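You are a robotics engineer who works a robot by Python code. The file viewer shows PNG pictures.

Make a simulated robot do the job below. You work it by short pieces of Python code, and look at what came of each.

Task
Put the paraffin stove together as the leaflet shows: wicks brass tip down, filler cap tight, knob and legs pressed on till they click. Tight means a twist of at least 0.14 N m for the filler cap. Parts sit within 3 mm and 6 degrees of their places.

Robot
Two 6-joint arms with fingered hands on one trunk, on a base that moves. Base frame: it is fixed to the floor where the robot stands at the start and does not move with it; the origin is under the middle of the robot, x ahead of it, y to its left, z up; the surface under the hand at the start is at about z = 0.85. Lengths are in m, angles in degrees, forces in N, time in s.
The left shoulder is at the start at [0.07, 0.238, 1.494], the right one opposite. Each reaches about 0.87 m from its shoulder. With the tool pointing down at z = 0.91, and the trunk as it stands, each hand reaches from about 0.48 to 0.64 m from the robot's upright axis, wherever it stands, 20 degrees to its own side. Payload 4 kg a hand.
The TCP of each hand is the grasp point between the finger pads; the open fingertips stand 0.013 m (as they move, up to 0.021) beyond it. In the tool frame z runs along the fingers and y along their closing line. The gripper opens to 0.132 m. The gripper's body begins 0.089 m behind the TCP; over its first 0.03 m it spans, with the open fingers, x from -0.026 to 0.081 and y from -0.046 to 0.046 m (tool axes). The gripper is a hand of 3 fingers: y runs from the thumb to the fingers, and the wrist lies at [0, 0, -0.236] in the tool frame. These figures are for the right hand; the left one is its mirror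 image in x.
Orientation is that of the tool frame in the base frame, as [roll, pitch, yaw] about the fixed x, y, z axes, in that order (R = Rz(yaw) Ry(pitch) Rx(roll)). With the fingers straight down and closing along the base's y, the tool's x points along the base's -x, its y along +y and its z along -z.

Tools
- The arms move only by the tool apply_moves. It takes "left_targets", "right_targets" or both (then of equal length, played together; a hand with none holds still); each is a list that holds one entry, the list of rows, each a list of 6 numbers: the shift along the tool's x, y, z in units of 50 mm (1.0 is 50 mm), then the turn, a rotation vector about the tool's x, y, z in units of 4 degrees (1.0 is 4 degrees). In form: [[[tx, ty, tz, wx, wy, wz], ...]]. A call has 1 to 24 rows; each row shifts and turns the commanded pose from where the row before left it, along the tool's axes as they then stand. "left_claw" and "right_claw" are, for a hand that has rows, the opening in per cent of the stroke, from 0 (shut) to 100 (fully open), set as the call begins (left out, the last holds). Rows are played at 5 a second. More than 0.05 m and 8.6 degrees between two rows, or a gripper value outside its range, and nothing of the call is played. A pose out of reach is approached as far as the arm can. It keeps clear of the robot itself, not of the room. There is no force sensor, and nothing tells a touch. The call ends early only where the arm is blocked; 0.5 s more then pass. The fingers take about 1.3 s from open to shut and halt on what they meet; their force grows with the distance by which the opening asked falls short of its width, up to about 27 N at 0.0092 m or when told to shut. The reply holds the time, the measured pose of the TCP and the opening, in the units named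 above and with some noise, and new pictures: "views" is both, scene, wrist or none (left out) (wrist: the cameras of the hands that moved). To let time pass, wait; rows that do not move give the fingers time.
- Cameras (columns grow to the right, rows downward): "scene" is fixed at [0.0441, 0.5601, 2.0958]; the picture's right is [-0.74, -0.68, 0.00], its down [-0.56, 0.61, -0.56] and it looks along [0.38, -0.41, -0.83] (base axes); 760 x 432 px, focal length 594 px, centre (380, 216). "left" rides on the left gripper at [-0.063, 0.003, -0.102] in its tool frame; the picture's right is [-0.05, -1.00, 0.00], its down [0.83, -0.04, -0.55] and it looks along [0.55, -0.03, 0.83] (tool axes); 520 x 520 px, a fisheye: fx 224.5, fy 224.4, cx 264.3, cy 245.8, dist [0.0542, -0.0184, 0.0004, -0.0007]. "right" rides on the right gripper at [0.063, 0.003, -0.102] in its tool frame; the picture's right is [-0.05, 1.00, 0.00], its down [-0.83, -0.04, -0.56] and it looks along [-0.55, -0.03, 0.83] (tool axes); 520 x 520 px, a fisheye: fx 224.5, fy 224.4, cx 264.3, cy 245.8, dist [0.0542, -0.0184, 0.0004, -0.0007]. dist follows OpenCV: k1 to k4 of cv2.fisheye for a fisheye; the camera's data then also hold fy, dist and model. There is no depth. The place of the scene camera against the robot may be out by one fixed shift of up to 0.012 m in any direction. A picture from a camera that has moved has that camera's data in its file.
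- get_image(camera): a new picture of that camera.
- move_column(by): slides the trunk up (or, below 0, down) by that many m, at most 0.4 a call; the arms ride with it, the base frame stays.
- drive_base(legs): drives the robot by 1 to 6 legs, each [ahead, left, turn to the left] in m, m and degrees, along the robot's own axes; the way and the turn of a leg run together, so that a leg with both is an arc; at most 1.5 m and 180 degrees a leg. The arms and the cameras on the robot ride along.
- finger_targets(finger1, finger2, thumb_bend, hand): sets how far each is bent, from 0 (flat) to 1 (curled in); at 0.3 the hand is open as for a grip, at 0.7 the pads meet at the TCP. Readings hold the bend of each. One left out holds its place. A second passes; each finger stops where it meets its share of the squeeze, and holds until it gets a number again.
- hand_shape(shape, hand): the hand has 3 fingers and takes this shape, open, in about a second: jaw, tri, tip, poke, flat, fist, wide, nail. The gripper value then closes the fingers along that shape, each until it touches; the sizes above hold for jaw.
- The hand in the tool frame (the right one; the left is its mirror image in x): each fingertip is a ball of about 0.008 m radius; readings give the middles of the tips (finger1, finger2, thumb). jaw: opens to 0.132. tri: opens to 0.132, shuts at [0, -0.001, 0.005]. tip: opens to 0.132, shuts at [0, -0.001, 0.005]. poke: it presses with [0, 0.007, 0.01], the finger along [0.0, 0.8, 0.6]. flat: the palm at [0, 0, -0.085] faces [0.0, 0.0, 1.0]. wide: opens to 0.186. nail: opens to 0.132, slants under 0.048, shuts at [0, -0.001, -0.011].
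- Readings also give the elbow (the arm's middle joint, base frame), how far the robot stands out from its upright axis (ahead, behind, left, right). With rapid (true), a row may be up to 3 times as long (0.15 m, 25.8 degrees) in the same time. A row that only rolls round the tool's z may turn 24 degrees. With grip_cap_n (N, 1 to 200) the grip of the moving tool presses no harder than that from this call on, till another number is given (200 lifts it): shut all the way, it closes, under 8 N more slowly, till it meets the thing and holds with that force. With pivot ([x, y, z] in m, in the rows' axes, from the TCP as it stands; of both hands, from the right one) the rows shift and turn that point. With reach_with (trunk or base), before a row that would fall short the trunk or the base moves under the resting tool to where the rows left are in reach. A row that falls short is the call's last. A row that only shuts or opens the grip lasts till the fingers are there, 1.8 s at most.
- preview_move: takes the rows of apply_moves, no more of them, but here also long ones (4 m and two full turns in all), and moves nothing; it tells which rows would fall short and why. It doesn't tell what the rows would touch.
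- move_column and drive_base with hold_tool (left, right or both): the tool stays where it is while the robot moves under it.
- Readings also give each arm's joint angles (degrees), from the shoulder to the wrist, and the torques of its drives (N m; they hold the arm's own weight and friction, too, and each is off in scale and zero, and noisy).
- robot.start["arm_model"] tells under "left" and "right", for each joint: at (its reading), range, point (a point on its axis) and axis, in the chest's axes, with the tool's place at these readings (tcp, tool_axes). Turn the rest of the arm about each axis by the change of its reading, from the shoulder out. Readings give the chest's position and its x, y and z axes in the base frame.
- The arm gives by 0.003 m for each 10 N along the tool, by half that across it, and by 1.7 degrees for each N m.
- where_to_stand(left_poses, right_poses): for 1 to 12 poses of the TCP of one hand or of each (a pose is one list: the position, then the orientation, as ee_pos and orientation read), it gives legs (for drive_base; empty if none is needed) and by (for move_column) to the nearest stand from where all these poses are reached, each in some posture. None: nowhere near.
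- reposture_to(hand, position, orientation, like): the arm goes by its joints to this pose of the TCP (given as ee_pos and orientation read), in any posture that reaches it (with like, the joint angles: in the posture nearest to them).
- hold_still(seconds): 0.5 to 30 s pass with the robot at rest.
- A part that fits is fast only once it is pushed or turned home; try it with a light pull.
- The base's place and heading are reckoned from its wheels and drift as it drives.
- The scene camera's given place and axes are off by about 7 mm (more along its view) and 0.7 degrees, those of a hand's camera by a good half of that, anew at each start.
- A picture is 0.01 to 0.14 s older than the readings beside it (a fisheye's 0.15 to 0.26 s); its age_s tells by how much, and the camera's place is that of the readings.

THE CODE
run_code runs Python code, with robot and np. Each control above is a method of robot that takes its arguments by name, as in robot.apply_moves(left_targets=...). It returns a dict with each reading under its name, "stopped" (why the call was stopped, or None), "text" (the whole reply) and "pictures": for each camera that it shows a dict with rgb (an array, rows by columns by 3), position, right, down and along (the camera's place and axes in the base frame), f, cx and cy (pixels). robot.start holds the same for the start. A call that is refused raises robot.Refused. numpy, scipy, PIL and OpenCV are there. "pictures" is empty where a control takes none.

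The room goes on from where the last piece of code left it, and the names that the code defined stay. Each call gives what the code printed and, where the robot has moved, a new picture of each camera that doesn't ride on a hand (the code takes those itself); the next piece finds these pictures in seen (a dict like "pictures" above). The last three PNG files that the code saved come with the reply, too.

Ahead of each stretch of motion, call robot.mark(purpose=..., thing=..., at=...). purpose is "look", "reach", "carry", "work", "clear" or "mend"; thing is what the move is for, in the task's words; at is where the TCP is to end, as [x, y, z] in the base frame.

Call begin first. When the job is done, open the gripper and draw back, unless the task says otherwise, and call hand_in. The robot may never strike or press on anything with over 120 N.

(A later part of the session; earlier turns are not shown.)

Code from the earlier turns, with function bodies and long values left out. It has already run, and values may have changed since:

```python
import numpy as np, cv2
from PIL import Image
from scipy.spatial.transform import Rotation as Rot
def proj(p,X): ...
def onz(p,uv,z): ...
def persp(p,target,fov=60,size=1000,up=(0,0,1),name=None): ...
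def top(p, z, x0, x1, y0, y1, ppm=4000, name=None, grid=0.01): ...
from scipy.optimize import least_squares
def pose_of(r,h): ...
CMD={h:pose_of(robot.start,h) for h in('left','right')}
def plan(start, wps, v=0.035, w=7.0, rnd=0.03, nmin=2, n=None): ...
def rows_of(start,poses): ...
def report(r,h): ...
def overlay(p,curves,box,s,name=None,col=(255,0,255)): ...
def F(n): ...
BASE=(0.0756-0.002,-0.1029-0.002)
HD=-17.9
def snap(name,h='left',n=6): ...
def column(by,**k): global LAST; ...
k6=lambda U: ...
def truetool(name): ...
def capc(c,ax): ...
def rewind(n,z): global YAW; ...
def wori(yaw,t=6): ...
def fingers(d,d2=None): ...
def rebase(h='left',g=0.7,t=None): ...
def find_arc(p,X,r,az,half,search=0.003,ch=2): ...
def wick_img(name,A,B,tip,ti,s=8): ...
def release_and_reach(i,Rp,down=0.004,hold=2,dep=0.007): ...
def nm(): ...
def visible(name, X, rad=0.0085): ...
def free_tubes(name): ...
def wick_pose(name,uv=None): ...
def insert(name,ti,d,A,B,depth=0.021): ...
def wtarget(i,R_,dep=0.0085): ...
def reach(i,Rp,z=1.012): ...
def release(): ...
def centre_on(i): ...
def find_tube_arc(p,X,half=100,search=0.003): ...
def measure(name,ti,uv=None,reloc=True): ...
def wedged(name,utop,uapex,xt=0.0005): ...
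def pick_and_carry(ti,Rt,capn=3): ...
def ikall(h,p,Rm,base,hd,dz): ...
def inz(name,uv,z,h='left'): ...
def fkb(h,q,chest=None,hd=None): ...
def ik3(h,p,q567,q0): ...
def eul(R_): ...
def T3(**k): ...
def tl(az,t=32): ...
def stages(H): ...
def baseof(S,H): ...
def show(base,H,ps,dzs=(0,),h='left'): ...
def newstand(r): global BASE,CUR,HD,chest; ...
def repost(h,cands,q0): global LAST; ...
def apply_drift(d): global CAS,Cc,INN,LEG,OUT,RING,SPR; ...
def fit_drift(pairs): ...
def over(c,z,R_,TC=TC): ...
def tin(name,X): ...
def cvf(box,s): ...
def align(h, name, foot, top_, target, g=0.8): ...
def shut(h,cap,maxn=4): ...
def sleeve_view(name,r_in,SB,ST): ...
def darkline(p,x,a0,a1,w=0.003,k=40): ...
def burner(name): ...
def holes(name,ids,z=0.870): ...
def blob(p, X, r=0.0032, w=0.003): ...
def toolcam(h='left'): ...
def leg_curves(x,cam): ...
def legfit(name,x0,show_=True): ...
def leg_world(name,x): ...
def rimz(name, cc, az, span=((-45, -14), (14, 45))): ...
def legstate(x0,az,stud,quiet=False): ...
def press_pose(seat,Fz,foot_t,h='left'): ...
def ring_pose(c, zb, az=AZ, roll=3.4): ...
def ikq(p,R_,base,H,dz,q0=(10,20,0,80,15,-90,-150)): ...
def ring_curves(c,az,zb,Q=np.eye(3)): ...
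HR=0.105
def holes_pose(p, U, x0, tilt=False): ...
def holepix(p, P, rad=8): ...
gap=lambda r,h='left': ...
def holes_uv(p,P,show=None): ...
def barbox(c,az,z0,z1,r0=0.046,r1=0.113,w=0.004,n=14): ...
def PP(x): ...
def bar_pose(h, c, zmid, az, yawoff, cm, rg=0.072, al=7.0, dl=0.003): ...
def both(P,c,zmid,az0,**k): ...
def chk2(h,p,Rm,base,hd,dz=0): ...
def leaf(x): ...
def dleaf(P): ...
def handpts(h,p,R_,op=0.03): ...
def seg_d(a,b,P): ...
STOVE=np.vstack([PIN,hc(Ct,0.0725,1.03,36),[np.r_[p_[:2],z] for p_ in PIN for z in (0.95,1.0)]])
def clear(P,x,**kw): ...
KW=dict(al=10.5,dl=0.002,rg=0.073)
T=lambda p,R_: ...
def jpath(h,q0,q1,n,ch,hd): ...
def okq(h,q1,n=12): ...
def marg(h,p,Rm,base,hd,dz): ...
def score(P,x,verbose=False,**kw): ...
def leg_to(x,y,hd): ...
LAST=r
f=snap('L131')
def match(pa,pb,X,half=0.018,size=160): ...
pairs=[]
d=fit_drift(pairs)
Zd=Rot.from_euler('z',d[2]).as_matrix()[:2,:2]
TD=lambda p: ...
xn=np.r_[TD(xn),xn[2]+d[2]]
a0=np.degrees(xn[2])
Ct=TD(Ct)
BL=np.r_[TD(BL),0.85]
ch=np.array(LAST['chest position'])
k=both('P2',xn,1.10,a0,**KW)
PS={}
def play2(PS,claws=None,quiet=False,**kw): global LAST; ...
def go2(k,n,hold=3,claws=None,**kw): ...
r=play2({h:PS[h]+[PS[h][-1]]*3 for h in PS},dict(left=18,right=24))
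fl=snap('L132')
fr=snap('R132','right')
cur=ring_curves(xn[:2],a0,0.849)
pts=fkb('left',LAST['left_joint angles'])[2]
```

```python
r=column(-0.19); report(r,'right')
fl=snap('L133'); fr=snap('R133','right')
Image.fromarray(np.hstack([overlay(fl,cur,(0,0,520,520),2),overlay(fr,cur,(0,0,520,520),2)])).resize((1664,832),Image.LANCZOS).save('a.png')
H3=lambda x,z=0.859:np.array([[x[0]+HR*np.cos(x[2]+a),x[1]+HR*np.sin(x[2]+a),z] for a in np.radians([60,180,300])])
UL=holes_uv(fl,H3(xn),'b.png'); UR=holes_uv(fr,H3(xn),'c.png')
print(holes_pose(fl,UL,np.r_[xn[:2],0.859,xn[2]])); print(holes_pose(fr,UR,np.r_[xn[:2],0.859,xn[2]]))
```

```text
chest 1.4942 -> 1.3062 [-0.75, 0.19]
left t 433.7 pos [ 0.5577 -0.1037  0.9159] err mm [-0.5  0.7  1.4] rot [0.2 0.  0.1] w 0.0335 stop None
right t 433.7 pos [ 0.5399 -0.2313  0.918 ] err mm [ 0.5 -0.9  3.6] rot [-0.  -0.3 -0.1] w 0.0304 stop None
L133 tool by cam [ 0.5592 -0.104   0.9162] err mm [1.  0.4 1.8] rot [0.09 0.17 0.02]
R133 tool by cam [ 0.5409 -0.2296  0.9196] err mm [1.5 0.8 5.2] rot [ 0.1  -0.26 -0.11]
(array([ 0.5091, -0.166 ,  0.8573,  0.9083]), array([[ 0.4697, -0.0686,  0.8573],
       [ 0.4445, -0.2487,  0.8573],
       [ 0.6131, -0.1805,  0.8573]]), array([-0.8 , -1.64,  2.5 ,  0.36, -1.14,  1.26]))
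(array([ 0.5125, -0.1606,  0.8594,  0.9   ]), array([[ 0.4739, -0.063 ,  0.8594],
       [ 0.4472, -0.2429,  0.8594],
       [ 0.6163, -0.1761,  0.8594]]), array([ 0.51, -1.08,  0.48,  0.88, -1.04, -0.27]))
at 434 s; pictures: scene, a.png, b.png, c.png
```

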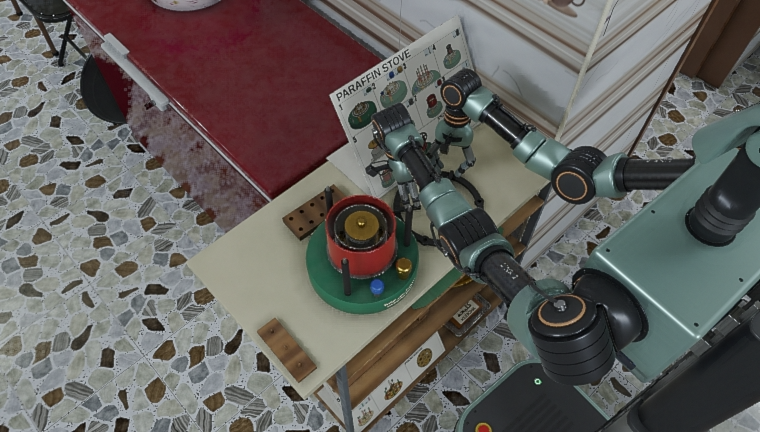

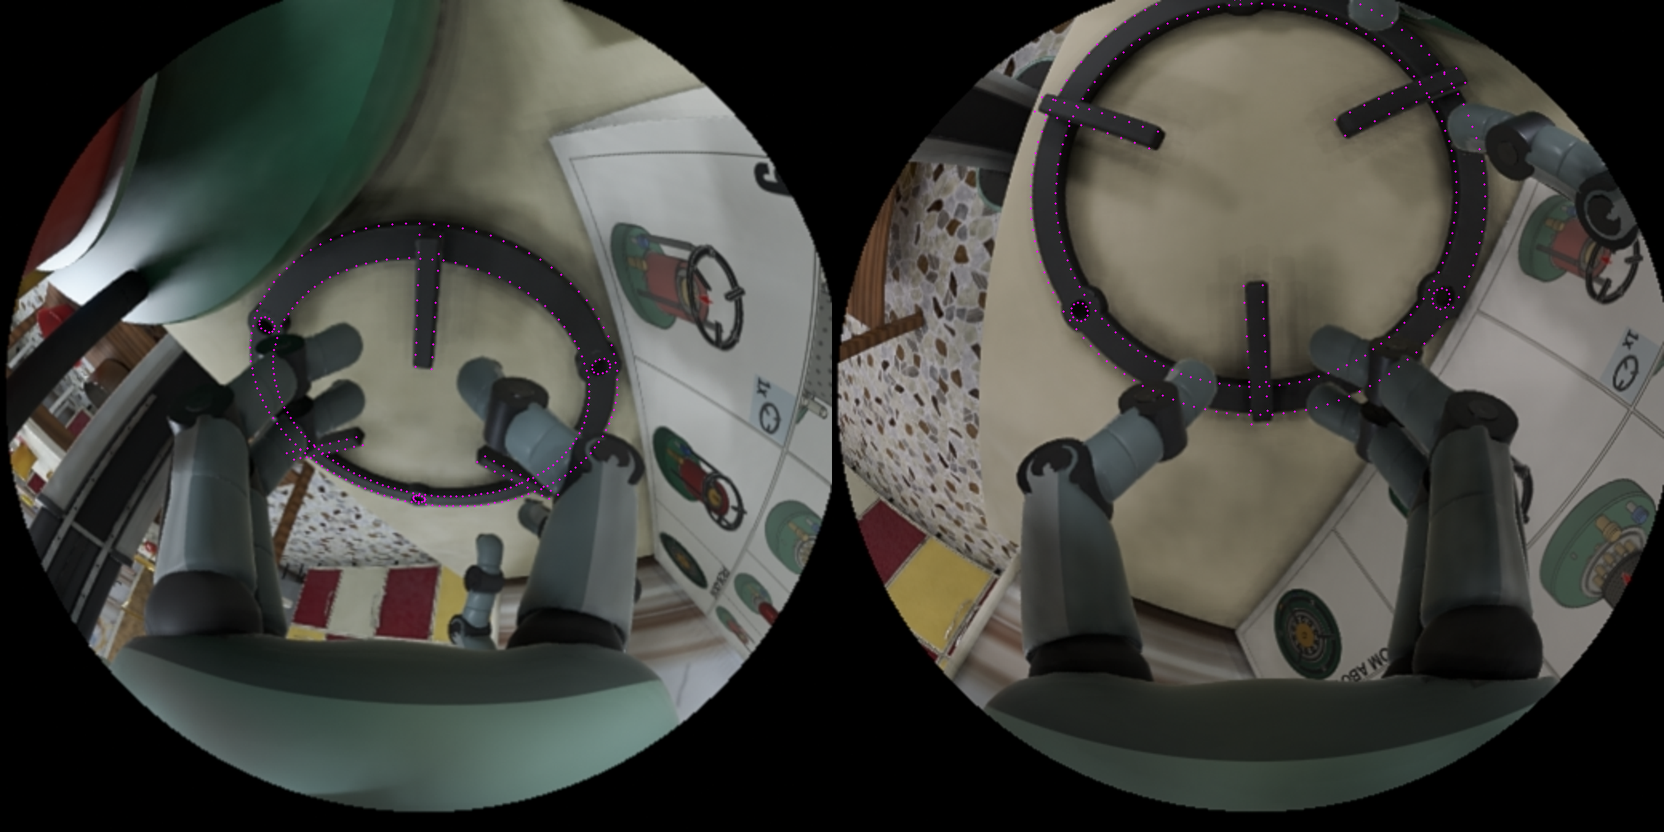

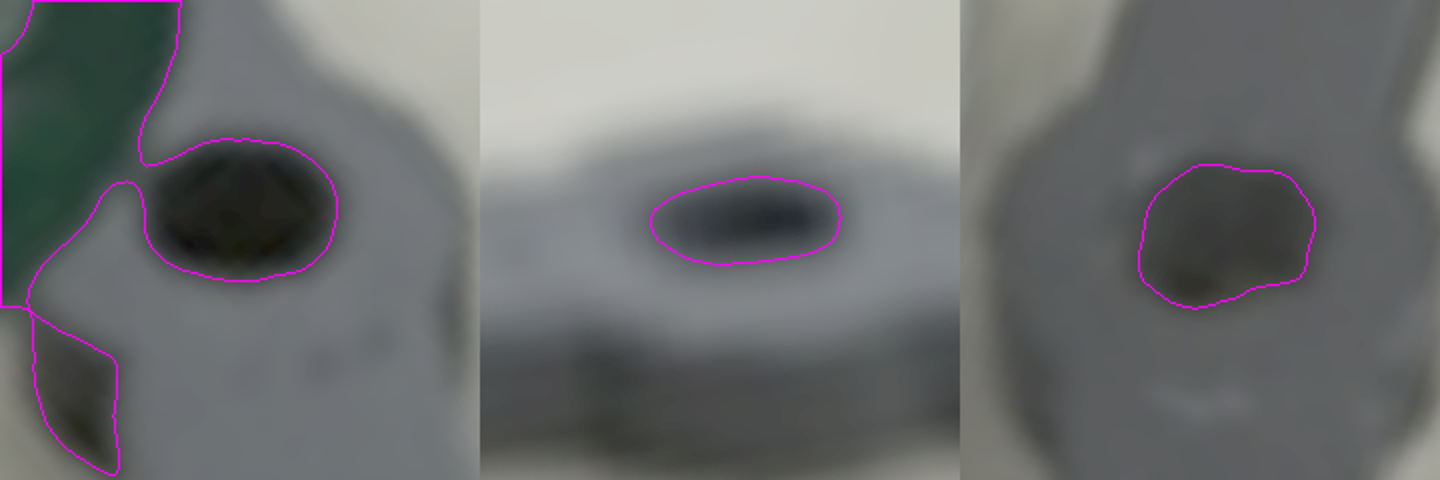

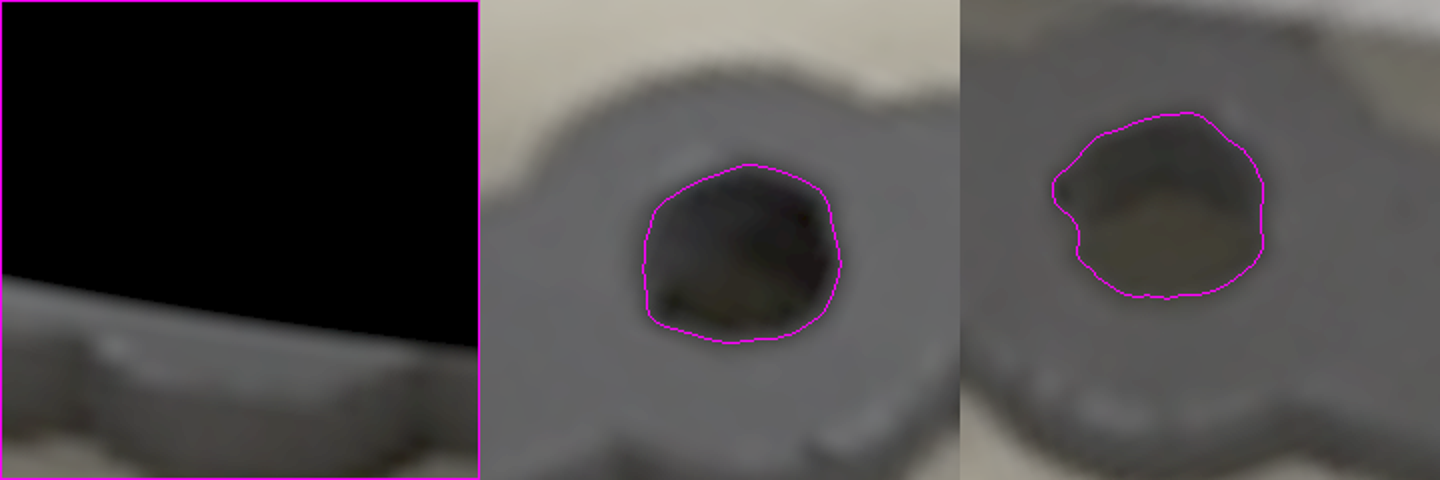

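```python
def hole_xy(p,X,srch=0.004,ppm=10000):
    w=0.014; im=top(p,X[2],X[0]-w,X[0]+w,X[1]-w,X[1]+w,ppm=ppm,grid=0); g=np.log(im.astype(np.float32).mean(2)+8)
    n=70; yy,xx=np.mgrid[-n:n+1,-n:n+1]; rr=np.hypot(xx,yy)/ppm
    inner=((rr>0.0032)&(rr<0.0047)).astype(np.float32); outer=((rr>0.0053)&(rr<0.0068)).astype(np.float32)
    c=cv2.filter2D(g,-1,outer/outer.sum()-inner/inner.sum()); m=int(srch*ppm); c0=g.shape[0]//2
    sub=c[c0-m:c0+m+1,c0-m:c0+m+1]; iy,ix=np.unravel_index(sub.argmax(),sub.shape); v,u=c0-m+iy,c0-m+ix
    im=(255*(im/255.)**0.5).astype(np.uint8); cv2.circle(im,(int(u),int(v)),int(0.005*ppm),(255,0,255),1)
    return np.array([X[0]+w-v/ppm,X[1]+w-u/ppm,X[2]]),im
def ringfit(p,x,z,idx=(0,1,2),fixz=False):
    P=H3(x,z); out=[hole_xy(p,P[i]) for i in idx]; U=proj(p,np.array([o[0] for o in out]))
    s=least_squares(lambda y:(proj(p,H3(y,z if fixz else y[3])[list(idx)])-U).ravel(),np.r_[x[:3],z],x_scale=0.001)
    print('ring',np.round(s.x[:2],4),'az',round(np.degrees(s.x[2]),2),'top z',round(s.x[3],4),'res',np.round(s.fun,2))
    return s.x,np.hstack([o[1] for o in out])
xl,i1=ringfit(fl,xn,0.859); xr_,i2=ringfit(fr,xn,0.859,(1,2))
Image.fromarray(np.hstack([i1,i2])).save('a.png')
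ims=[]
for p_,x_,a in ((fl,xl,0),(fr,xr_,240)):
    az=np.degrees(x_[2])+a; X=np.r_[x_[:2]+0.075*np.array([np.cos(np.radians(az)),np.sin(np.radians(az))]),0.865]
    q=persp(p_,X,fov=np.degrees(2*np.arctan(0.05/np.linalg.norm(X-p_['position']))),size=700); q['rgb']=(255*(q['rgb']/255.)**0.55).astype(np.uint8)
    ims.append(overlay(q,[barbox(x_,az,x_[3],x_[3]+0.012,r1=0.112,n=25)],(0,0,700,700),1))
Image.fromarray(np.hstack(ims)).save('b.png')
```

```text
ring [ 0.5107 -0.1618] az 51.34 top z 0.8598 res [-0.03 -0.14  0.17  0.09 -0.1   0.07]
ring [ 0.5129 -0.1601] az 51.28 top z 0.8605 res [ 0.  0. -0. -0.]
at 434 s; pictures: a.png, b.png
```

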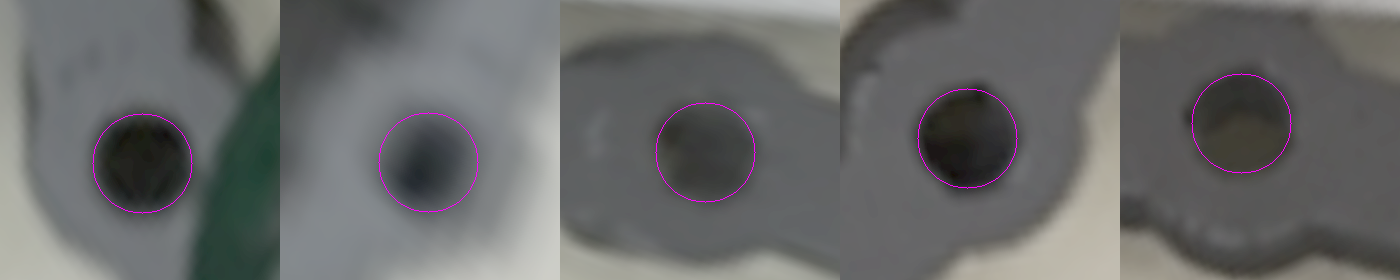

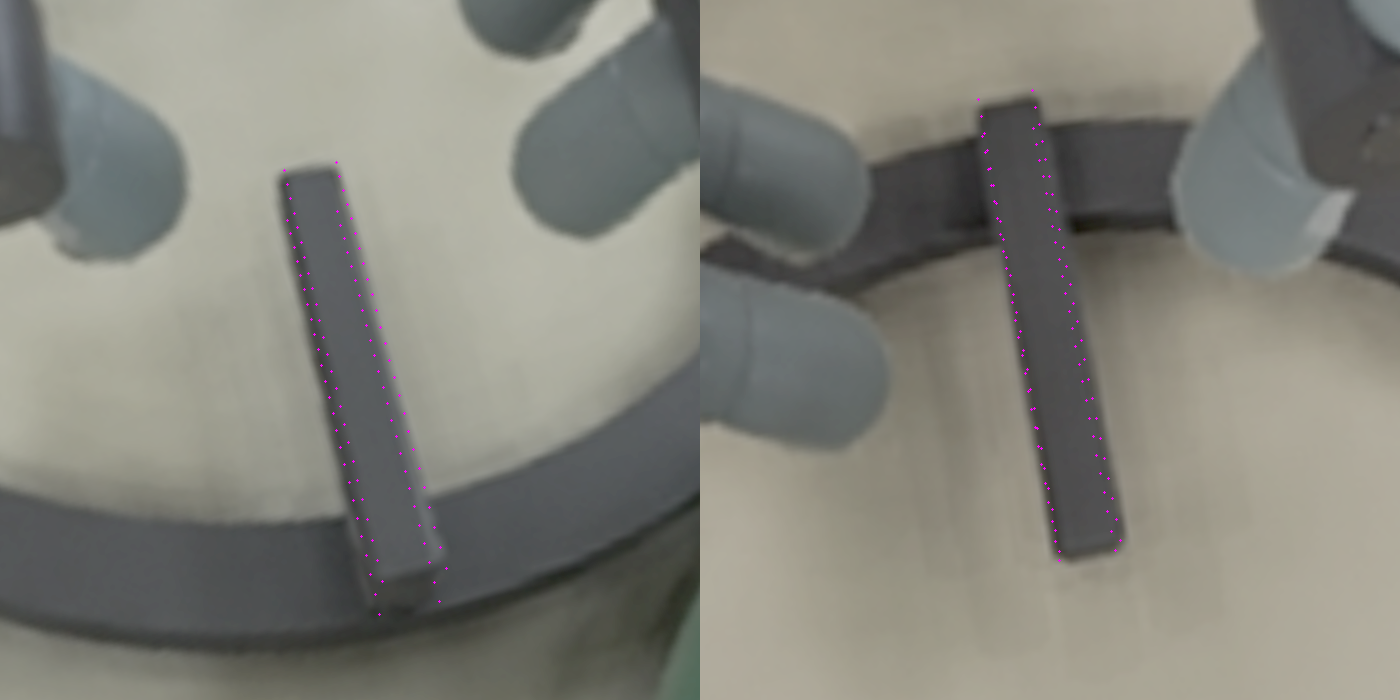

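```python
rebase('left',g=0.8,t=truetool('L133')[0]); rebase('right',g=0.8,t=truetool('R133')[0])
kL=both('P2',xl,xl[3]+0.0045,np.degrees(xl[2]),**KW)['left']; kR=both('P2',xr_,xr_[3]+0.0065,np.degrees(xr_[2]),**KW)['right']
print(kL[0],kR[0],CMD['left'][0],CMD['right'][0])
print(robot.preview_move(left_targets=[rows_of(CMD['left'],plan(CMD['left'],[kL],n=5))],right_targets=[rows_of(CMD['right'],plan(CMD['right'],[kR],n=5))])['text'])
r=go2(dict(left=kL,right=kR),n=5)
def inbar(name,h,x,a):
    t,R_=truetool(name); az=x[2]+np.radians(a); e=np.array([np.cos(az),np.sin(az),0]); s=np.array([-e[1],e[0],0])
    out=[]
    for tip in LAST[h+'_fingertips']:
        d=t+R_@np.array(tip)-np.r_[x[:2],x[3]]; out.append([d@e,d@s,d[2]])
    print(h,'tips (radial, lateral, above rim top) mm',np.round(np.array(out)*1000,1).tolist()); return np.array(out)
fl=snap('L134'); fr=snap('R134','right')
xl,i1=ringfit(fl,xl,xl[3],(0,2)); xr_,i2=ringfit(fr,xr_,xr_[3],(1,2))
inbar('L134','left',xl,0); inbar('R134','right',xr_,240)
Image.fromarray(np.hstack([i1,i2])).save('b.png')
Image.fromarray(np.hstack([overlay(fl,ring_curves(xl[:2],np.degrees(xl[2]),xl[3]-0.01),(0,0,520,520),2),overlay(fr,ring_curves(xr_[:2],np.degrees(xr_[2]),xr_[3]-0.01),(0,0,520,520),2)])).resize((1664,832),Image.LANCZOS).save('a.png')
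print(r['left_joint torques'],r['right_joint torques'],r['chest position'])
```

```text
[ 0.5569 -0.1043  0.8687] [ 0.5403 -0.2286  0.8714] [ 0.559  -0.1041  0.9159] [ 0.5406 -0.2298  0.9185]
every row is in reach
left fingertips at the last pose, as now bent (base frame): [[0.543, -0.08, 0.864], [0.53, -0.099, 0.868], [0.575, -0.121, 0.86]]
right fingertips at the last pose, as now bent (base frame): [[0.558, -0.209, 0.867], [0.566, -0.231, 0.862], [0.518, -0.238, 0.867]]
left t 435.4 pos [ 0.5568 -0.1051  0.8681] err mm [-0.1 -0.8 -0.6] rot [0.1 0.  0. ] w 0.0324 stop None
right t 435.4 pos [ 0.5408 -0.2299  0.8702] err mm [ 0.5 -1.3 -1.2] rot [-0.  -0.3 -0.1] w 0.0304 stop None
L134 tool by cam [ 0.558  -0.104   0.8688] err mm [1.1 0.3 0.1] rot [ 0.08  0.07 -0.07]
R134 tool by cam [ 0.541  -0.2306  0.8707] err mm [ 0.6 -2.  -0.7] rot [ 0.13 -0.26 -0.18]
ring [ 0.5119 -0.1613] az 51.57 top z 0.86 res [0. 0. 0. 0.]
ring [ 0.5134 -0.1617] az 51.22 top z 0.8595 res [ 0.  0.  0. -0.]
left tips (radial, lateral, above rim top) mm [[85.0, 26.2, 5.5], [61.2, 23.6, 9.8], [72.6, -24.5, 1.0]]
right tips (radial, lateral, above rim top) mm [[61.0, 24.9, 7.4], [84.6, 24.3, 3.3], [73.4, -23.1, 8.8]]
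[15.07, -2.47, 0.23, 4.71, -0.29, -0.15, 0.06] [17.67, -6.8, 1.58, 8.71, 0.06, -0.11, 0.28] [-0.0352, -0.0775, 1.3062]
at 435 s; pictures: scene, b.png, a.png
```

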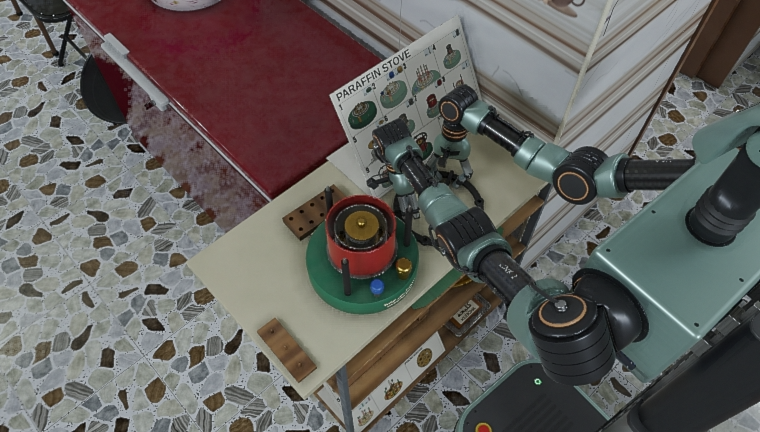

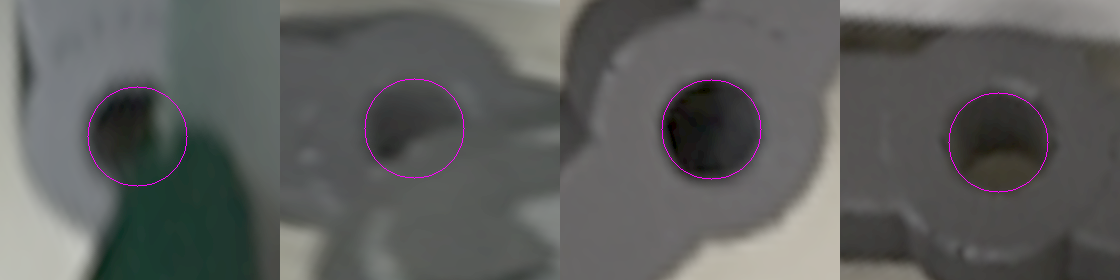

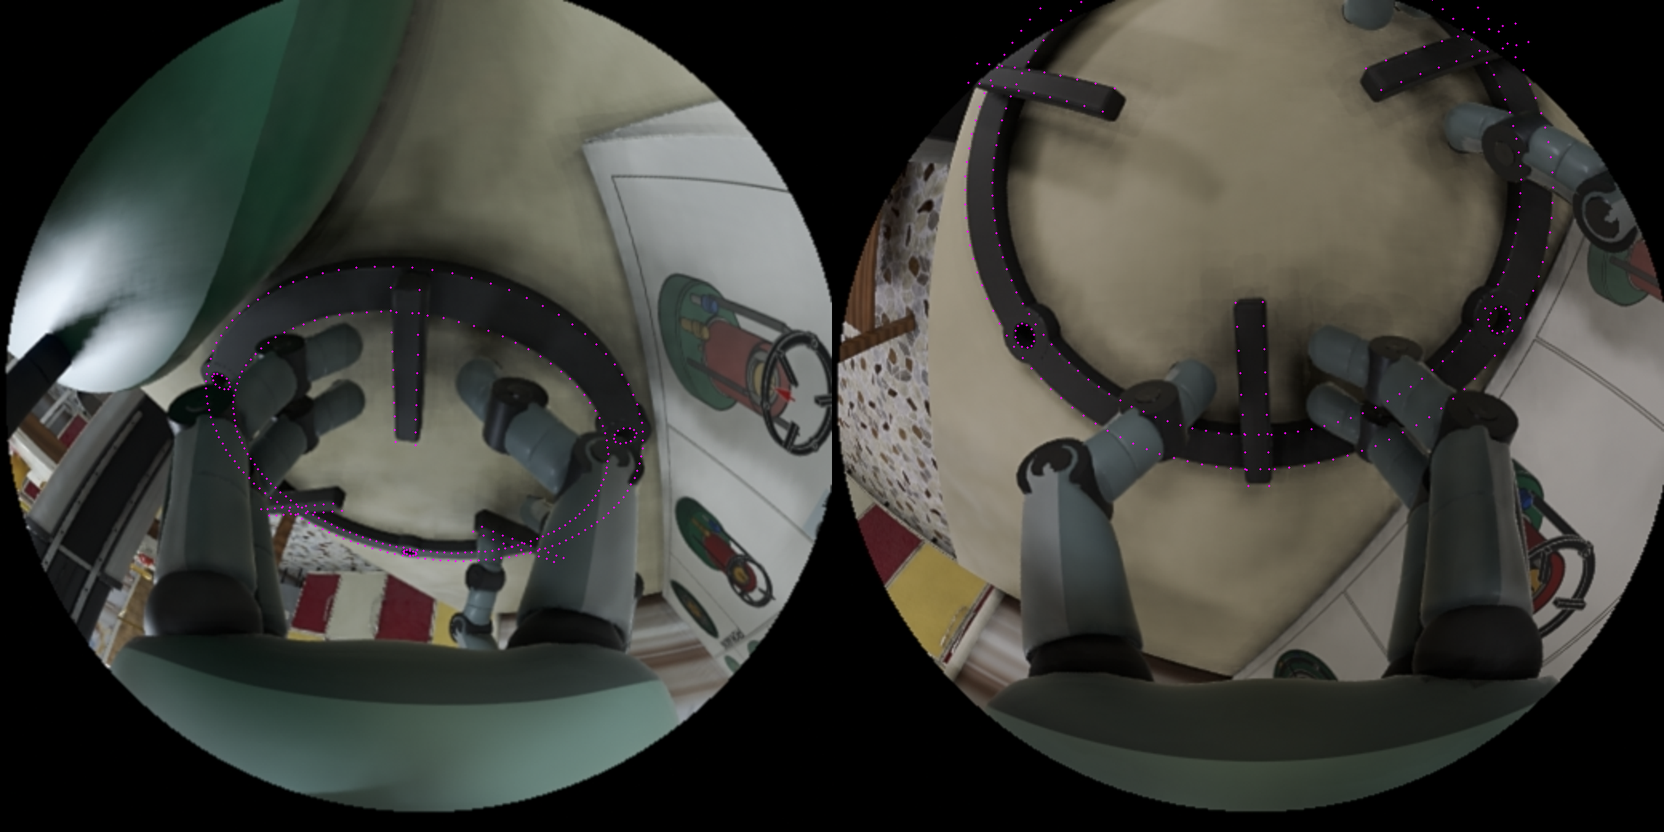

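```python
r=play2({h:[CMD[h]]*3 for h in CMD},dict(left=0,right=0),grip_cap_n=25)
for h in ('left','right'): print(h,gap(r,h),r[h+'_fingertips'],r[h+'_joint torques'])
fl=snap('L135'); fr=snap('R135','right')
xl,i1=ringfit(fl,xl,xl[3],(0,1,2)); xr_,i2=ringfit(fr,xr_,xr_[3],(1,2))
inbar('L135','left',xl,0); inbar('R135','right',xr_,240)
Image.fromarray(np.hstack([i1,i2])).save('b.png')
Image.fromarray(np.hstack([overlay(fl,ring_curves(xl[:2],np.degrees(xl[2]),xl[3]-0.01),(0,0,520,520),2),overlay(fr,ring_curves(xr_[:2],np.degrees(xr_[2]),xr_[3]-0.01),(0,0,520,520),2)])).resize((1664,832),Image.LANCZOS).save('a.png')
```

```text
left t 438.0 pos [ 0.558  -0.1058  0.8673] err mm [ 1.1 -1.5 -1.4] rot [0.2 0.  0.1] w 0.0062 stop None
right t 438.0 pos [ 0.5412 -0.2297  0.8706] err mm [ 0.9 -1.1 -0.8] rot [ 0.  -0.3 -0.1] w 0.005 stop None
left 0.02125 [[-0.0116, 0.0088, 0.0055], [0.0124, 0.0097, 0.005], [0.0009, -0.012, 0.0032]] [17.13, -3.99, -0.05, 5.87, -0.02, -0.44, -0.03]
right 0.02145 [[0.0124, 0.008, 0.0048], [-0.0122, 0.0081, 0.005], [-0.0003, -0.0134, 0.0034]] [18.65, -6.91, 1.62, 9.31, -0.03, -0.32, 0.29]
L135 tool by cam [ 0.5584 -0.1035  0.8676] err mm [ 1.5  0.7 -1.1] rot [0.21 0.1  0.  ]
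R135 tool by cam [ 0.5413 -0.2304  0.8712] err mm [ 1.  -1.8 -0.2] rot [ 0.16 -0.29 -0.18]
ring [ 0.5121 -0.1613] az 51.35 top z 0.8603 res [-0.01 -0.2   0.2   0.21 -0.13  0.07]
ring [ 0.5138 -0.1616] az 51.2 top z 0.8603 res [-0. -0.  0.  0.]
left tips (radial, lateral, above rim top) mm [[84.5, 9.6, 1.1], [61.0, 10.1, 6.1], [72.4, -11.5, 2.7]]
right tips (radial, lateral, above rim top) mm [[61.0, 8.6, 8.0], [85.2, 8.6, 3.3], [73.8, -12.7, 7.9]]
at 438 s; pictures: scene, b.png, a.png
```

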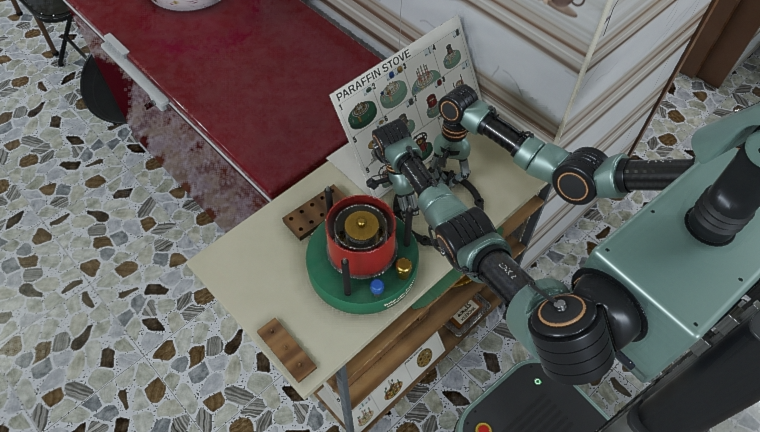

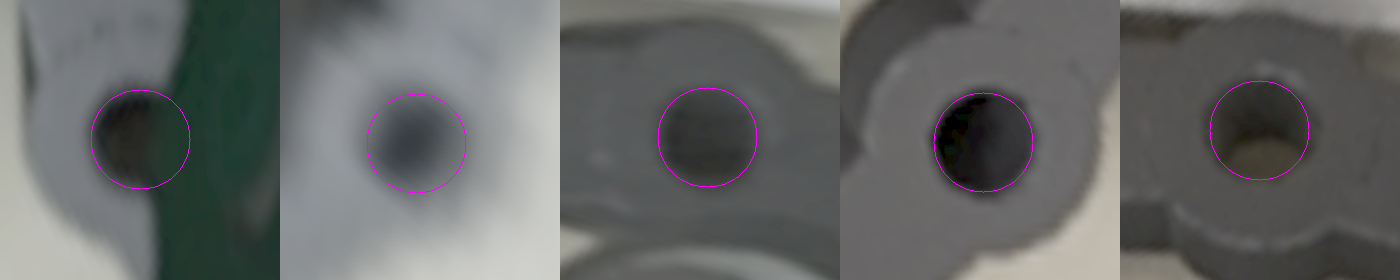

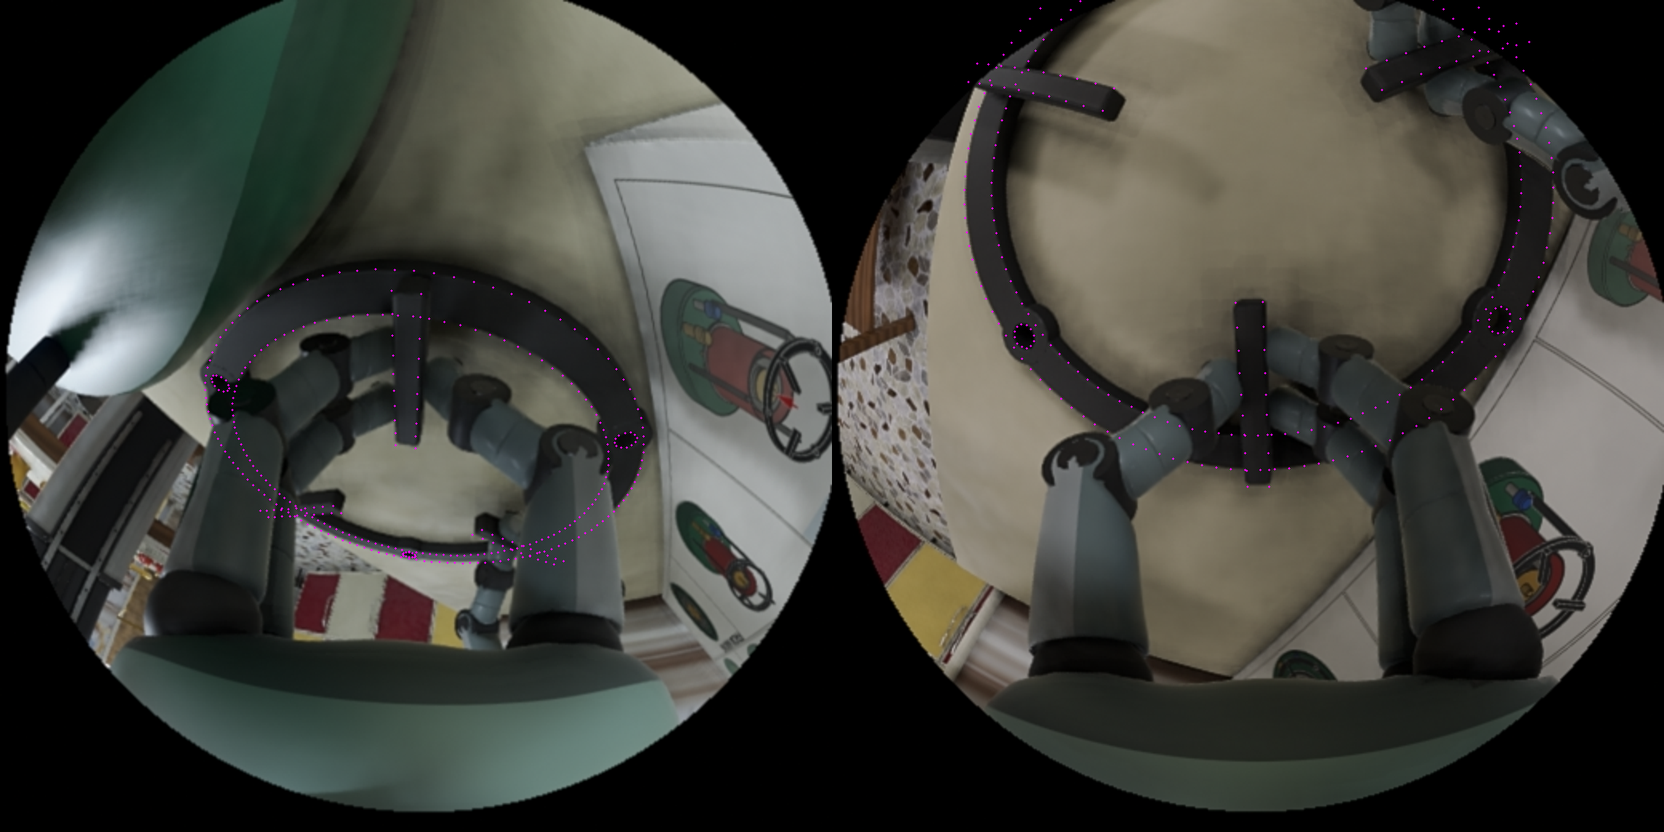

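```python
xl0,xr0=xl.copy(),xr_.copy(); TL0=truetool('L135'); TR0=truetool('R135')
def held(name,T0,x0):
    # ring points carried rigidly by that hand
    t,R_=truetool(name); Q=R_@T0[1].T; return (lambda P:(np.atleast_2d(P)-T0[0])@Q.T+t)
def slip(nl,nr):
    out={}
    for name,T0,x0,idx,ref in ((nl,TL0,xl0,(0,1,2),'L135'),(nr,TR0,xr0,(1,2),'R135')):
        W=held(name,T0,x0); p=F(name); P=W(H3(x0,x0[3])); U=np.array([proj(p,hole_xy(p,P[i])[0]) for i in idx])
        p0=F(ref); P0=H3(x0,x0[3]); U0=np.array([proj(p0,hole_xy(p0,P0[i])[0]) for i in idx])
        print(name,'hole pixel shift',np.round(U-U0,2).tolist(),'hole z if rigid',np.round(P[:,2],4)); out[name]=U
    return out
robot.mark(purpose='carry',thing='pot ring',at=[0.582,0.146,1.064])
dp=np.array([-0.003,0,0.035])
r=go2({h:(CMD[h][0]+dp,CMD[h][1]) for h in ('left','right')},n=6,hold=3)
fl=snap('L136'); fr=snap('R136','right'); slip('L136','R136')
for h in ('left','right'): print(h,gap(r,h),r[h+'_fingertips'],r[h+'_joint torques'])
r=robot.hold_still(seconds=2.0); LAST=r
fl=snap('L137'); fr=snap('R137','right'); slip('L137','R137')
for h in ('left','right'): print(h,gap(r,h),r[h+'_fingertips'],r[h+'_joint torques'])
def both_view(nl,nr,extra=[]):
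    ims=[]
    for name,T0,x0 in ((nl,TL0,xl0),(nr,TR0,xr0)):
        W=held(name,T0,x0); ims.append(overlay(F(name),[W(c_) for c_ in ring_curves(x0[:2],np.degrees(x0[2]),x0[3]-0.01)]+extra,(0,0,520,520),2))
    Image.fromarray(np.hstack(ims)).resize((1664,832),Image.LANCZOS).save('a.png')
both_view('L137','R137')
```

```text
left t 439.9 pos [ 0.5531 -0.1045  0.9046] err mm [-0.8 -0.2  0.9] rot [0.2 0.  0.1] w 0.0062 stop None
right t 439.9 pos [ 0.5376 -0.2301  0.9063] err mm [ 0.3 -1.5 -0.1] rot [ 0.1  0.2 -0. ] w 0.0051 stop None
L136 tool by cam [ 0.5539 -0.1044  0.9043] err mm [ 0.  -0.2  0.5] rot [ 0.16  0.07 -0.09]
R136 tool by cam [ 0.5383 -0.231   0.9075] err mm [ 1.  -2.4  1.1] rot [ 0.16  0.15 -0.14]
L136 hole pixel shift [[2.0, -2.36], [-0.74, 1.47], [0.66, 2.55]] hole z if rigid [0.8968 0.8969 0.897 ]
R136 hole pixel shift [[2.59, -1.2], [4.84, 2.19]] hole z if rigid [0.8972 0.8974 0.8961]
left 0.02125 [[-0.0116, 0.0088, 0.0055], [0.0124, 0.0097, 0.005], [0.0009, -0.012, 0.0032]] [17.23, -4.13, 0.35, 6.26, 0.0, -0.53, -0.03]
right 0.0216 [[0.0125, 0.0073, 0.0053], [-0.0122, 0.0081, 0.005], [0.0004, -0.0139, 0.0044]] [18.64, -5.9, 1.6, 8.69, 0.01, -0.16, 0.33]
L137 tool by cam [ 0.5539 -0.1043  0.9041] err mm [ 0.  -0.1  0.3] rot [ 0.16  0.08 -0.08]
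R137 tool by cam [ 0.5382 -0.231   0.9074] err mm [ 0.9 -2.4  1. ] rot [ 0.15  0.15 -0.13]
L137 hole pixel shift [[2.4, -2.0], [0.71, -1.36], [1.01, 2.25]] hole z if rigid [0.8966 0.8968 0.8968]
R137 hole pixel shift [[2.8, -0.68], [4.82, 1.61]] hole z if rigid [0.8971 0.8973 0.896 ]
left 0.02125 [[-0.0116, 0.0088, 0.0055], [0.0124, 0.0097, 0.005], [0.0009, -0.012, 0.0032]] [17.6, -3.83, 0.36, 6.0, -0.02, -0.51, 0.03]
right 0.0216 [[0.0125, 0.0073, 0.0053], [-0.0122, 0.0081, 0.005], [0.0004, -0.0139, 0.0044]] [18.42, -6.09, 1.58, 8.98, -0.08, -0.22, 0.33]
at 442 s; pictures: scene, a.png
```

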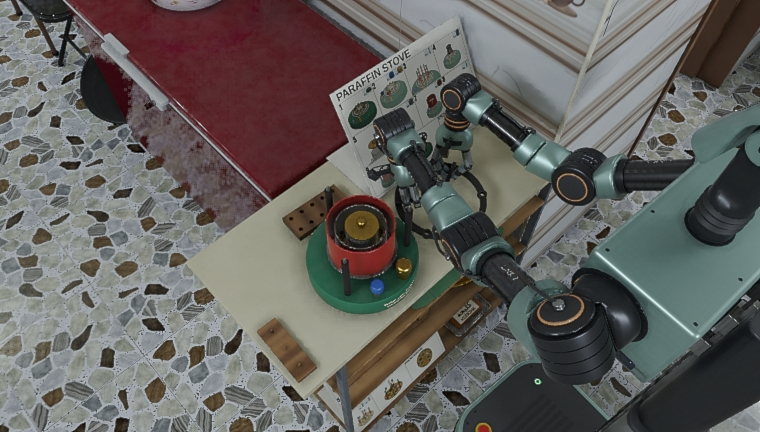

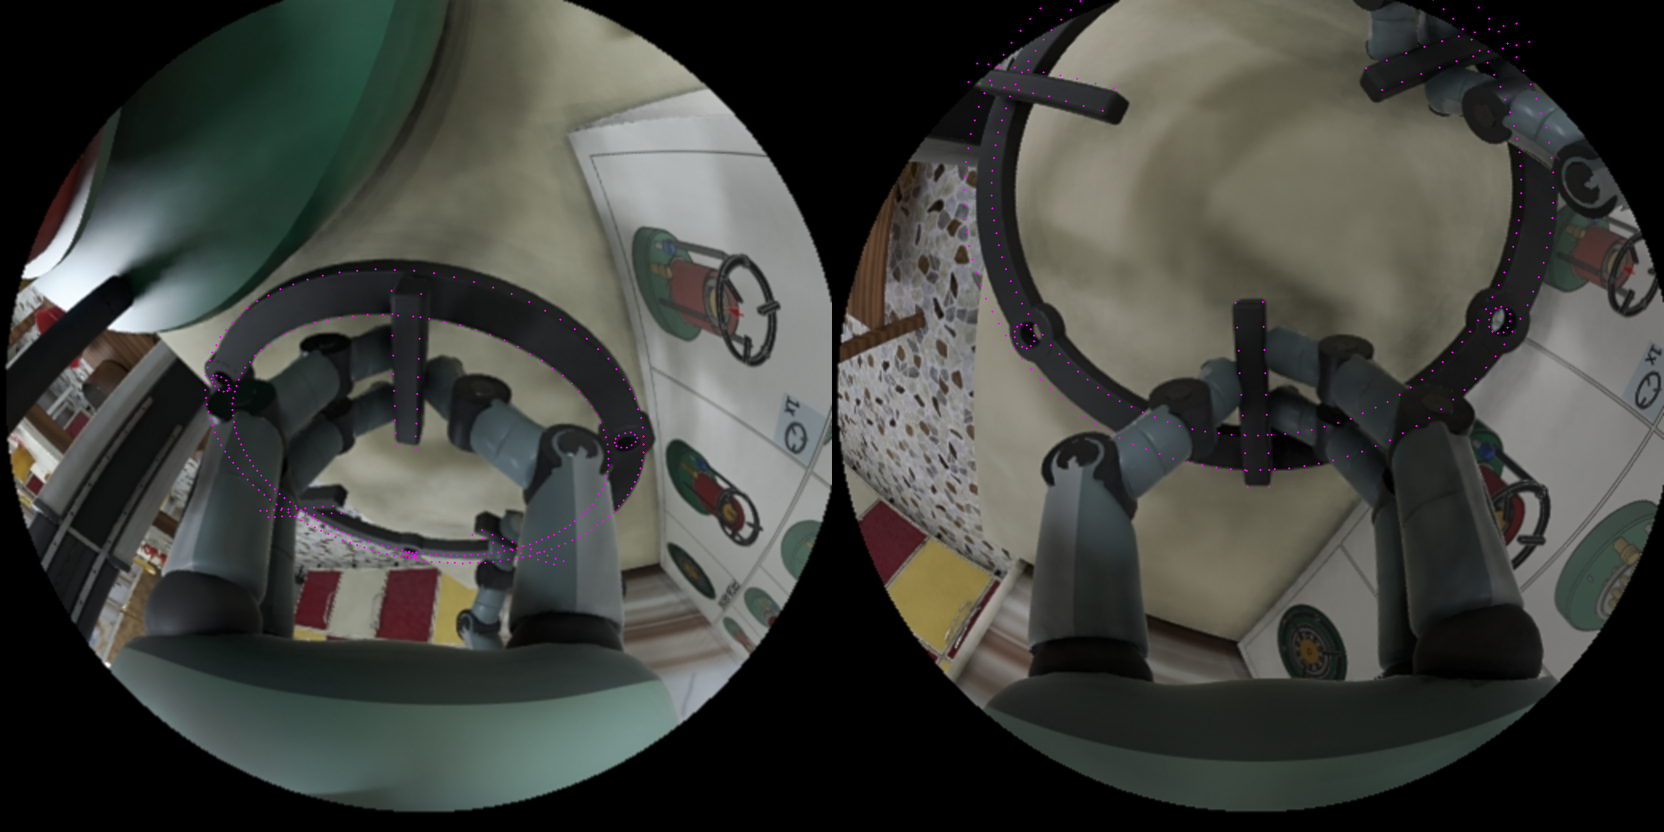

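```python
def tshift(pa,pb,box,m=10,s=6):
    x0,y0,x1,y1=box; g=lambda p,b:cv2.resize(p['rgb'][b[1]:b[3],b[0]:b[2]].astype(np.float32).mean(2),None,fx=s,fy=s,interpolation=cv2.INTER_CUBIC)
    A=g(pa,box); B=g(pb,(x0-m,y0-m,x1+m,y1+m)); c=cv2.matchTemplate(B,A,cv2.TM_CCOEFF_NORMED); iy,ix=np.unravel_index(c.argmax(),c.shape)
    return np.round([ix/s-m,iy/s-m],2),round(float(c.max()),3)
BX={'free bar end':(160,48,192,84),'left bar end':(324,40,346,68),'own bar inner':(246,180,278,200),'own bar outer':(250,294,282,310),'rim 200':(108,110,124,150)}
for n_,b in BX.items(): print(n_,tshift(F('R135'),F('R136'),b),tshift(F('R136'),F('R137'),b))
for n_,b in {'own bar inner':(242,265,268,284),'free bar':(198,298,222,318),'rim near':(225,160,290,200)}.items(): print(n_,tshift(F('L135'),F('L136'),b),tshift(F('L136'),F('L137'),b))
ims=[np.array(Image.fromarray((255*(F(n)['rgb'][20:320,70:470]/255.)**0.6).astype(np.uint8)).resize((800,600),Image.BICUBIC)) for n in ('R135','R137')]
ims2=[np.array(Image.fromarray((255*(F(n)['rgb'][130:380,90:440]/255.)**0.6).astype(np.uint8)).resize((800,571),Image.BICUBIC)) for n in ('L135','L137')]
Image.fromarray(np.vstack([np.hstack(ims),np.hstack(ims2)])).save('a.png')
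```

```text
free bar end (array([2.83, 2.  ]), 0.955) (array([-0.5 ,  0.33]), 0.998)
left bar end (array([0., 0.]), 0.988) (array([-0.83, -0.17]), 0.996)
own bar inner (array([-0.17,  0.  ]), 0.962) (array([0.  , 0.17]), 0.992)
own bar outer (array([-0.67,  0.5 ]), 0.947) (array([0.33, 0.17]), 0.992)
rim 200 (array([4.83, 0.33]), 0.831) (array([-0.17,  0.33]), 0.999)
own bar inner (array([-0.17, -0.5 ]), 0.966) (array([0.17, 0.  ]), 0.998)
free bar (array([ 1., -3.]), 0.989) (array([0.33, 0.33]), 0.997)
rim near (array([-1.33,  1.67]), 0.637) (array([-0.17,  0.  ]), 0.997)
at 442 s; pictures: a.png
```

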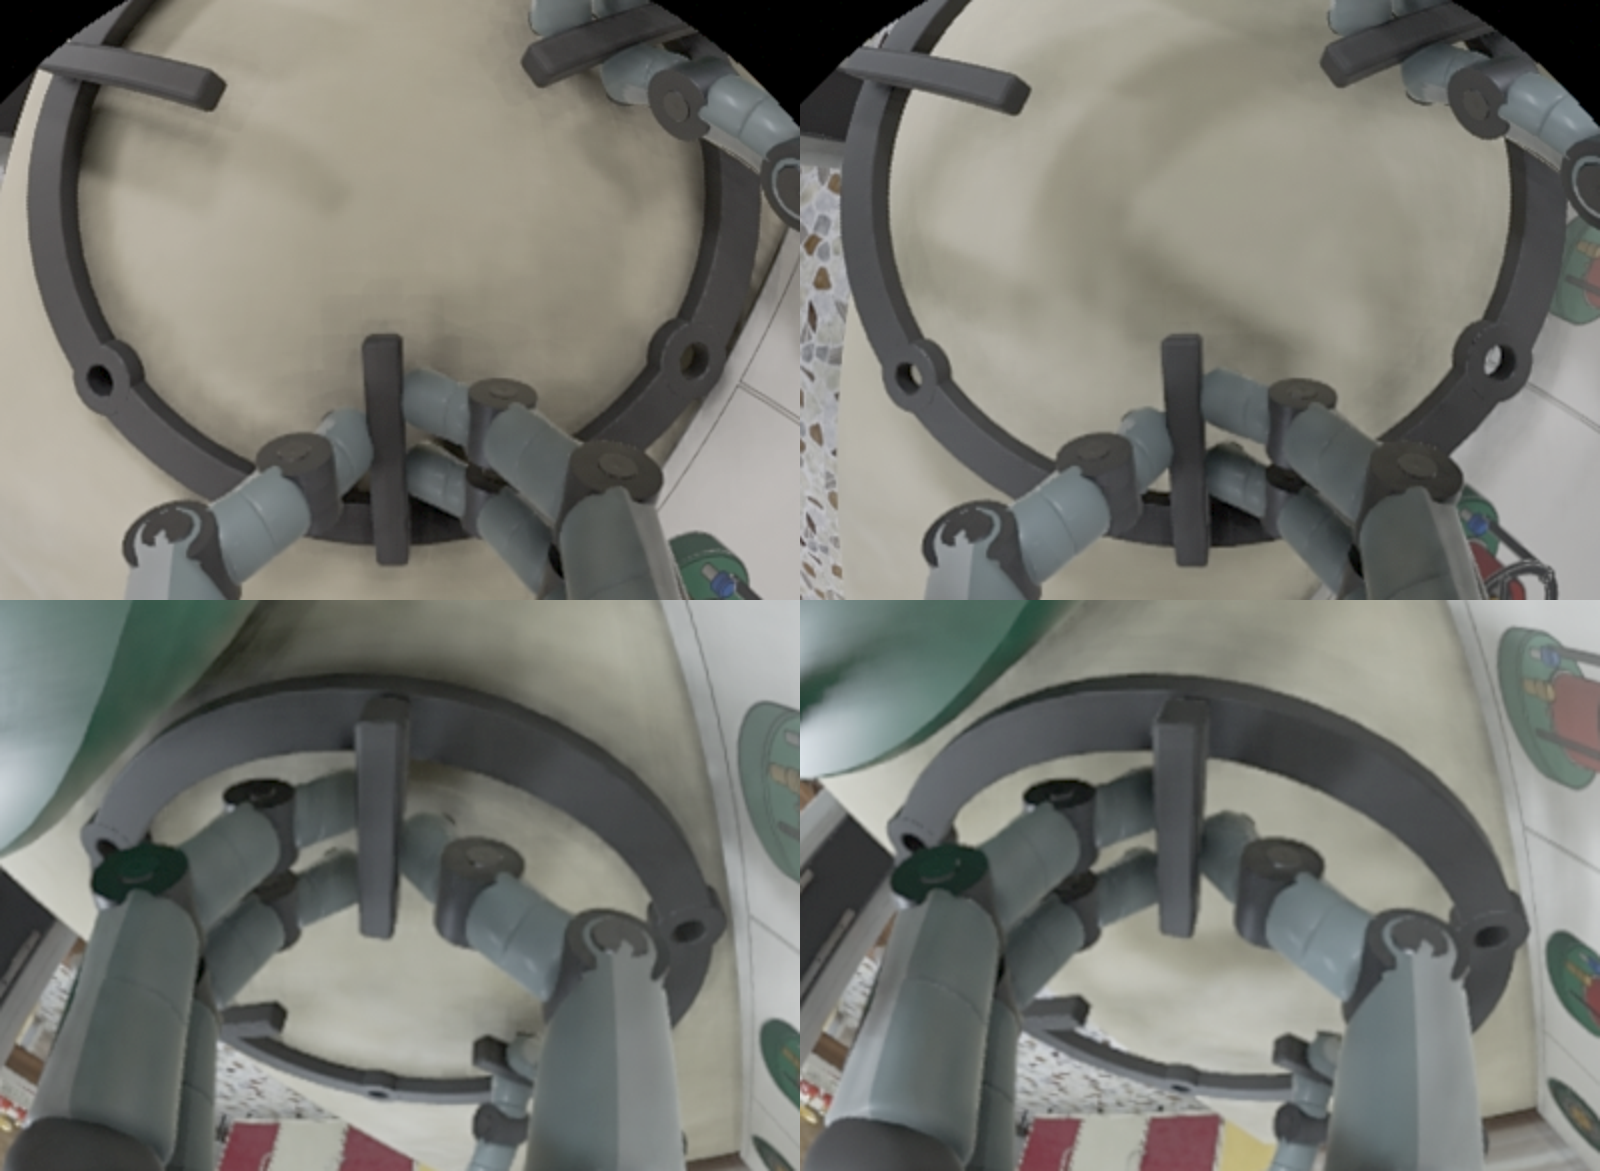

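```python
def rp(x,az,r_,z): a=x[2]+np.radians(az); return np.array([x[0]+r_*np.cos(a),x[1]+r_*np.sin(a),x[3]+z])
def droop(nl,nr,obs):
    def g(th):
        res=[]
        for side,az,r_,z,sh in obs:
            name,T0,x0,ref=(nl,TL0,xl0,'L135') if side=='l' else (nr,TR0,xr0,'R135')
            A=rp(x0,0,0.073,0.005); B=rp(x0,240,0.073,0.005); u=(A-B)/np.linalg.norm(A-B); X=rp(x0,az,r_,z)
            Y=A+Rot.from_rotvec(u*th[0]).apply(X-A); res+=list(proj(F(ref),Y)-proj(F(ref),X)-sh)
        return np.array(res)
    s=least_squares(g,[0.0]); print('turn about A-B deg',np.degrees(s.x),np.round(s.fun,1)); return s.x[0]
th=droop('L137','R137',[('r',120,0.048,0.006,(2.55,2.2)),('r',180,0.105,0,(2.7,-1.0)),('l',120,0.05,0.006,(1.15,-2.8)),('l',60,0.105,0,(2.2,-2.2)),('l',180,0.105,0,(0.7,-1.4))])
WL=held('L137',TL0,xl0); WR=held('R137',TR0,xr0)
A=WL(rp(xl0,0,0.073,0.005))[0]; B=WR(rp(xr0,240,0.073,0.005))[0]; u=(A-B)/np.linalg.norm(A-B); print(A,B,u)
Q=Rot.from_rotvec(-u*th).as_matrix(); M=(A+B)/2
k={h:(M+Q@(CMD[h][0]-M)+[0,0,0.008],Q@CMD[h][1]) for h in ('left','right')}
for h in k: print(h,marg(h,*k[h],BASE,HD,-0.189)[:2])
print(robot.preview_move(**{h+'_targets':[rows_of(CMD[h],plan(CMD[h],[k[h]],n=3))] for h in k})['text'])
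```

```text
turn about A-B deg [-1.8465] [-0.4 -0.6  0.1 -0.1 -0.3  0.2 -0.1 -0.4 -0.1 -0.8]
[ 0.5533 -0.1051  0.9017] [ 0.537  -0.2303  0.9016] [0.1287 0.9917 0.0009]
left (np.float64(4.072142107488213), array([  56.5621,  -15.6184,    0.    ,   33.6851,   -0.1976, -103.7422,  163.5544]))
right (np.float64(3.3004743096227642), array([  48.4606,  -14.3647,    0.    ,   49.8766,    0.0486, -106.9795,  -17.7311]))
every row is in reach
left fingertips at the last pose, as now bent (base frame): [[0.552, -0.09, 0.905], [0.537, -0.108, 0.91], [0.562, -0.112, 0.906]]
right fingertips at the last pose, as now bent (base frame): [[0.539, -0.215, 0.91], [0.548, -0.237, 0.905], [0.524, -0.234, 0.91]]
at 442 s; pictures: scene
```

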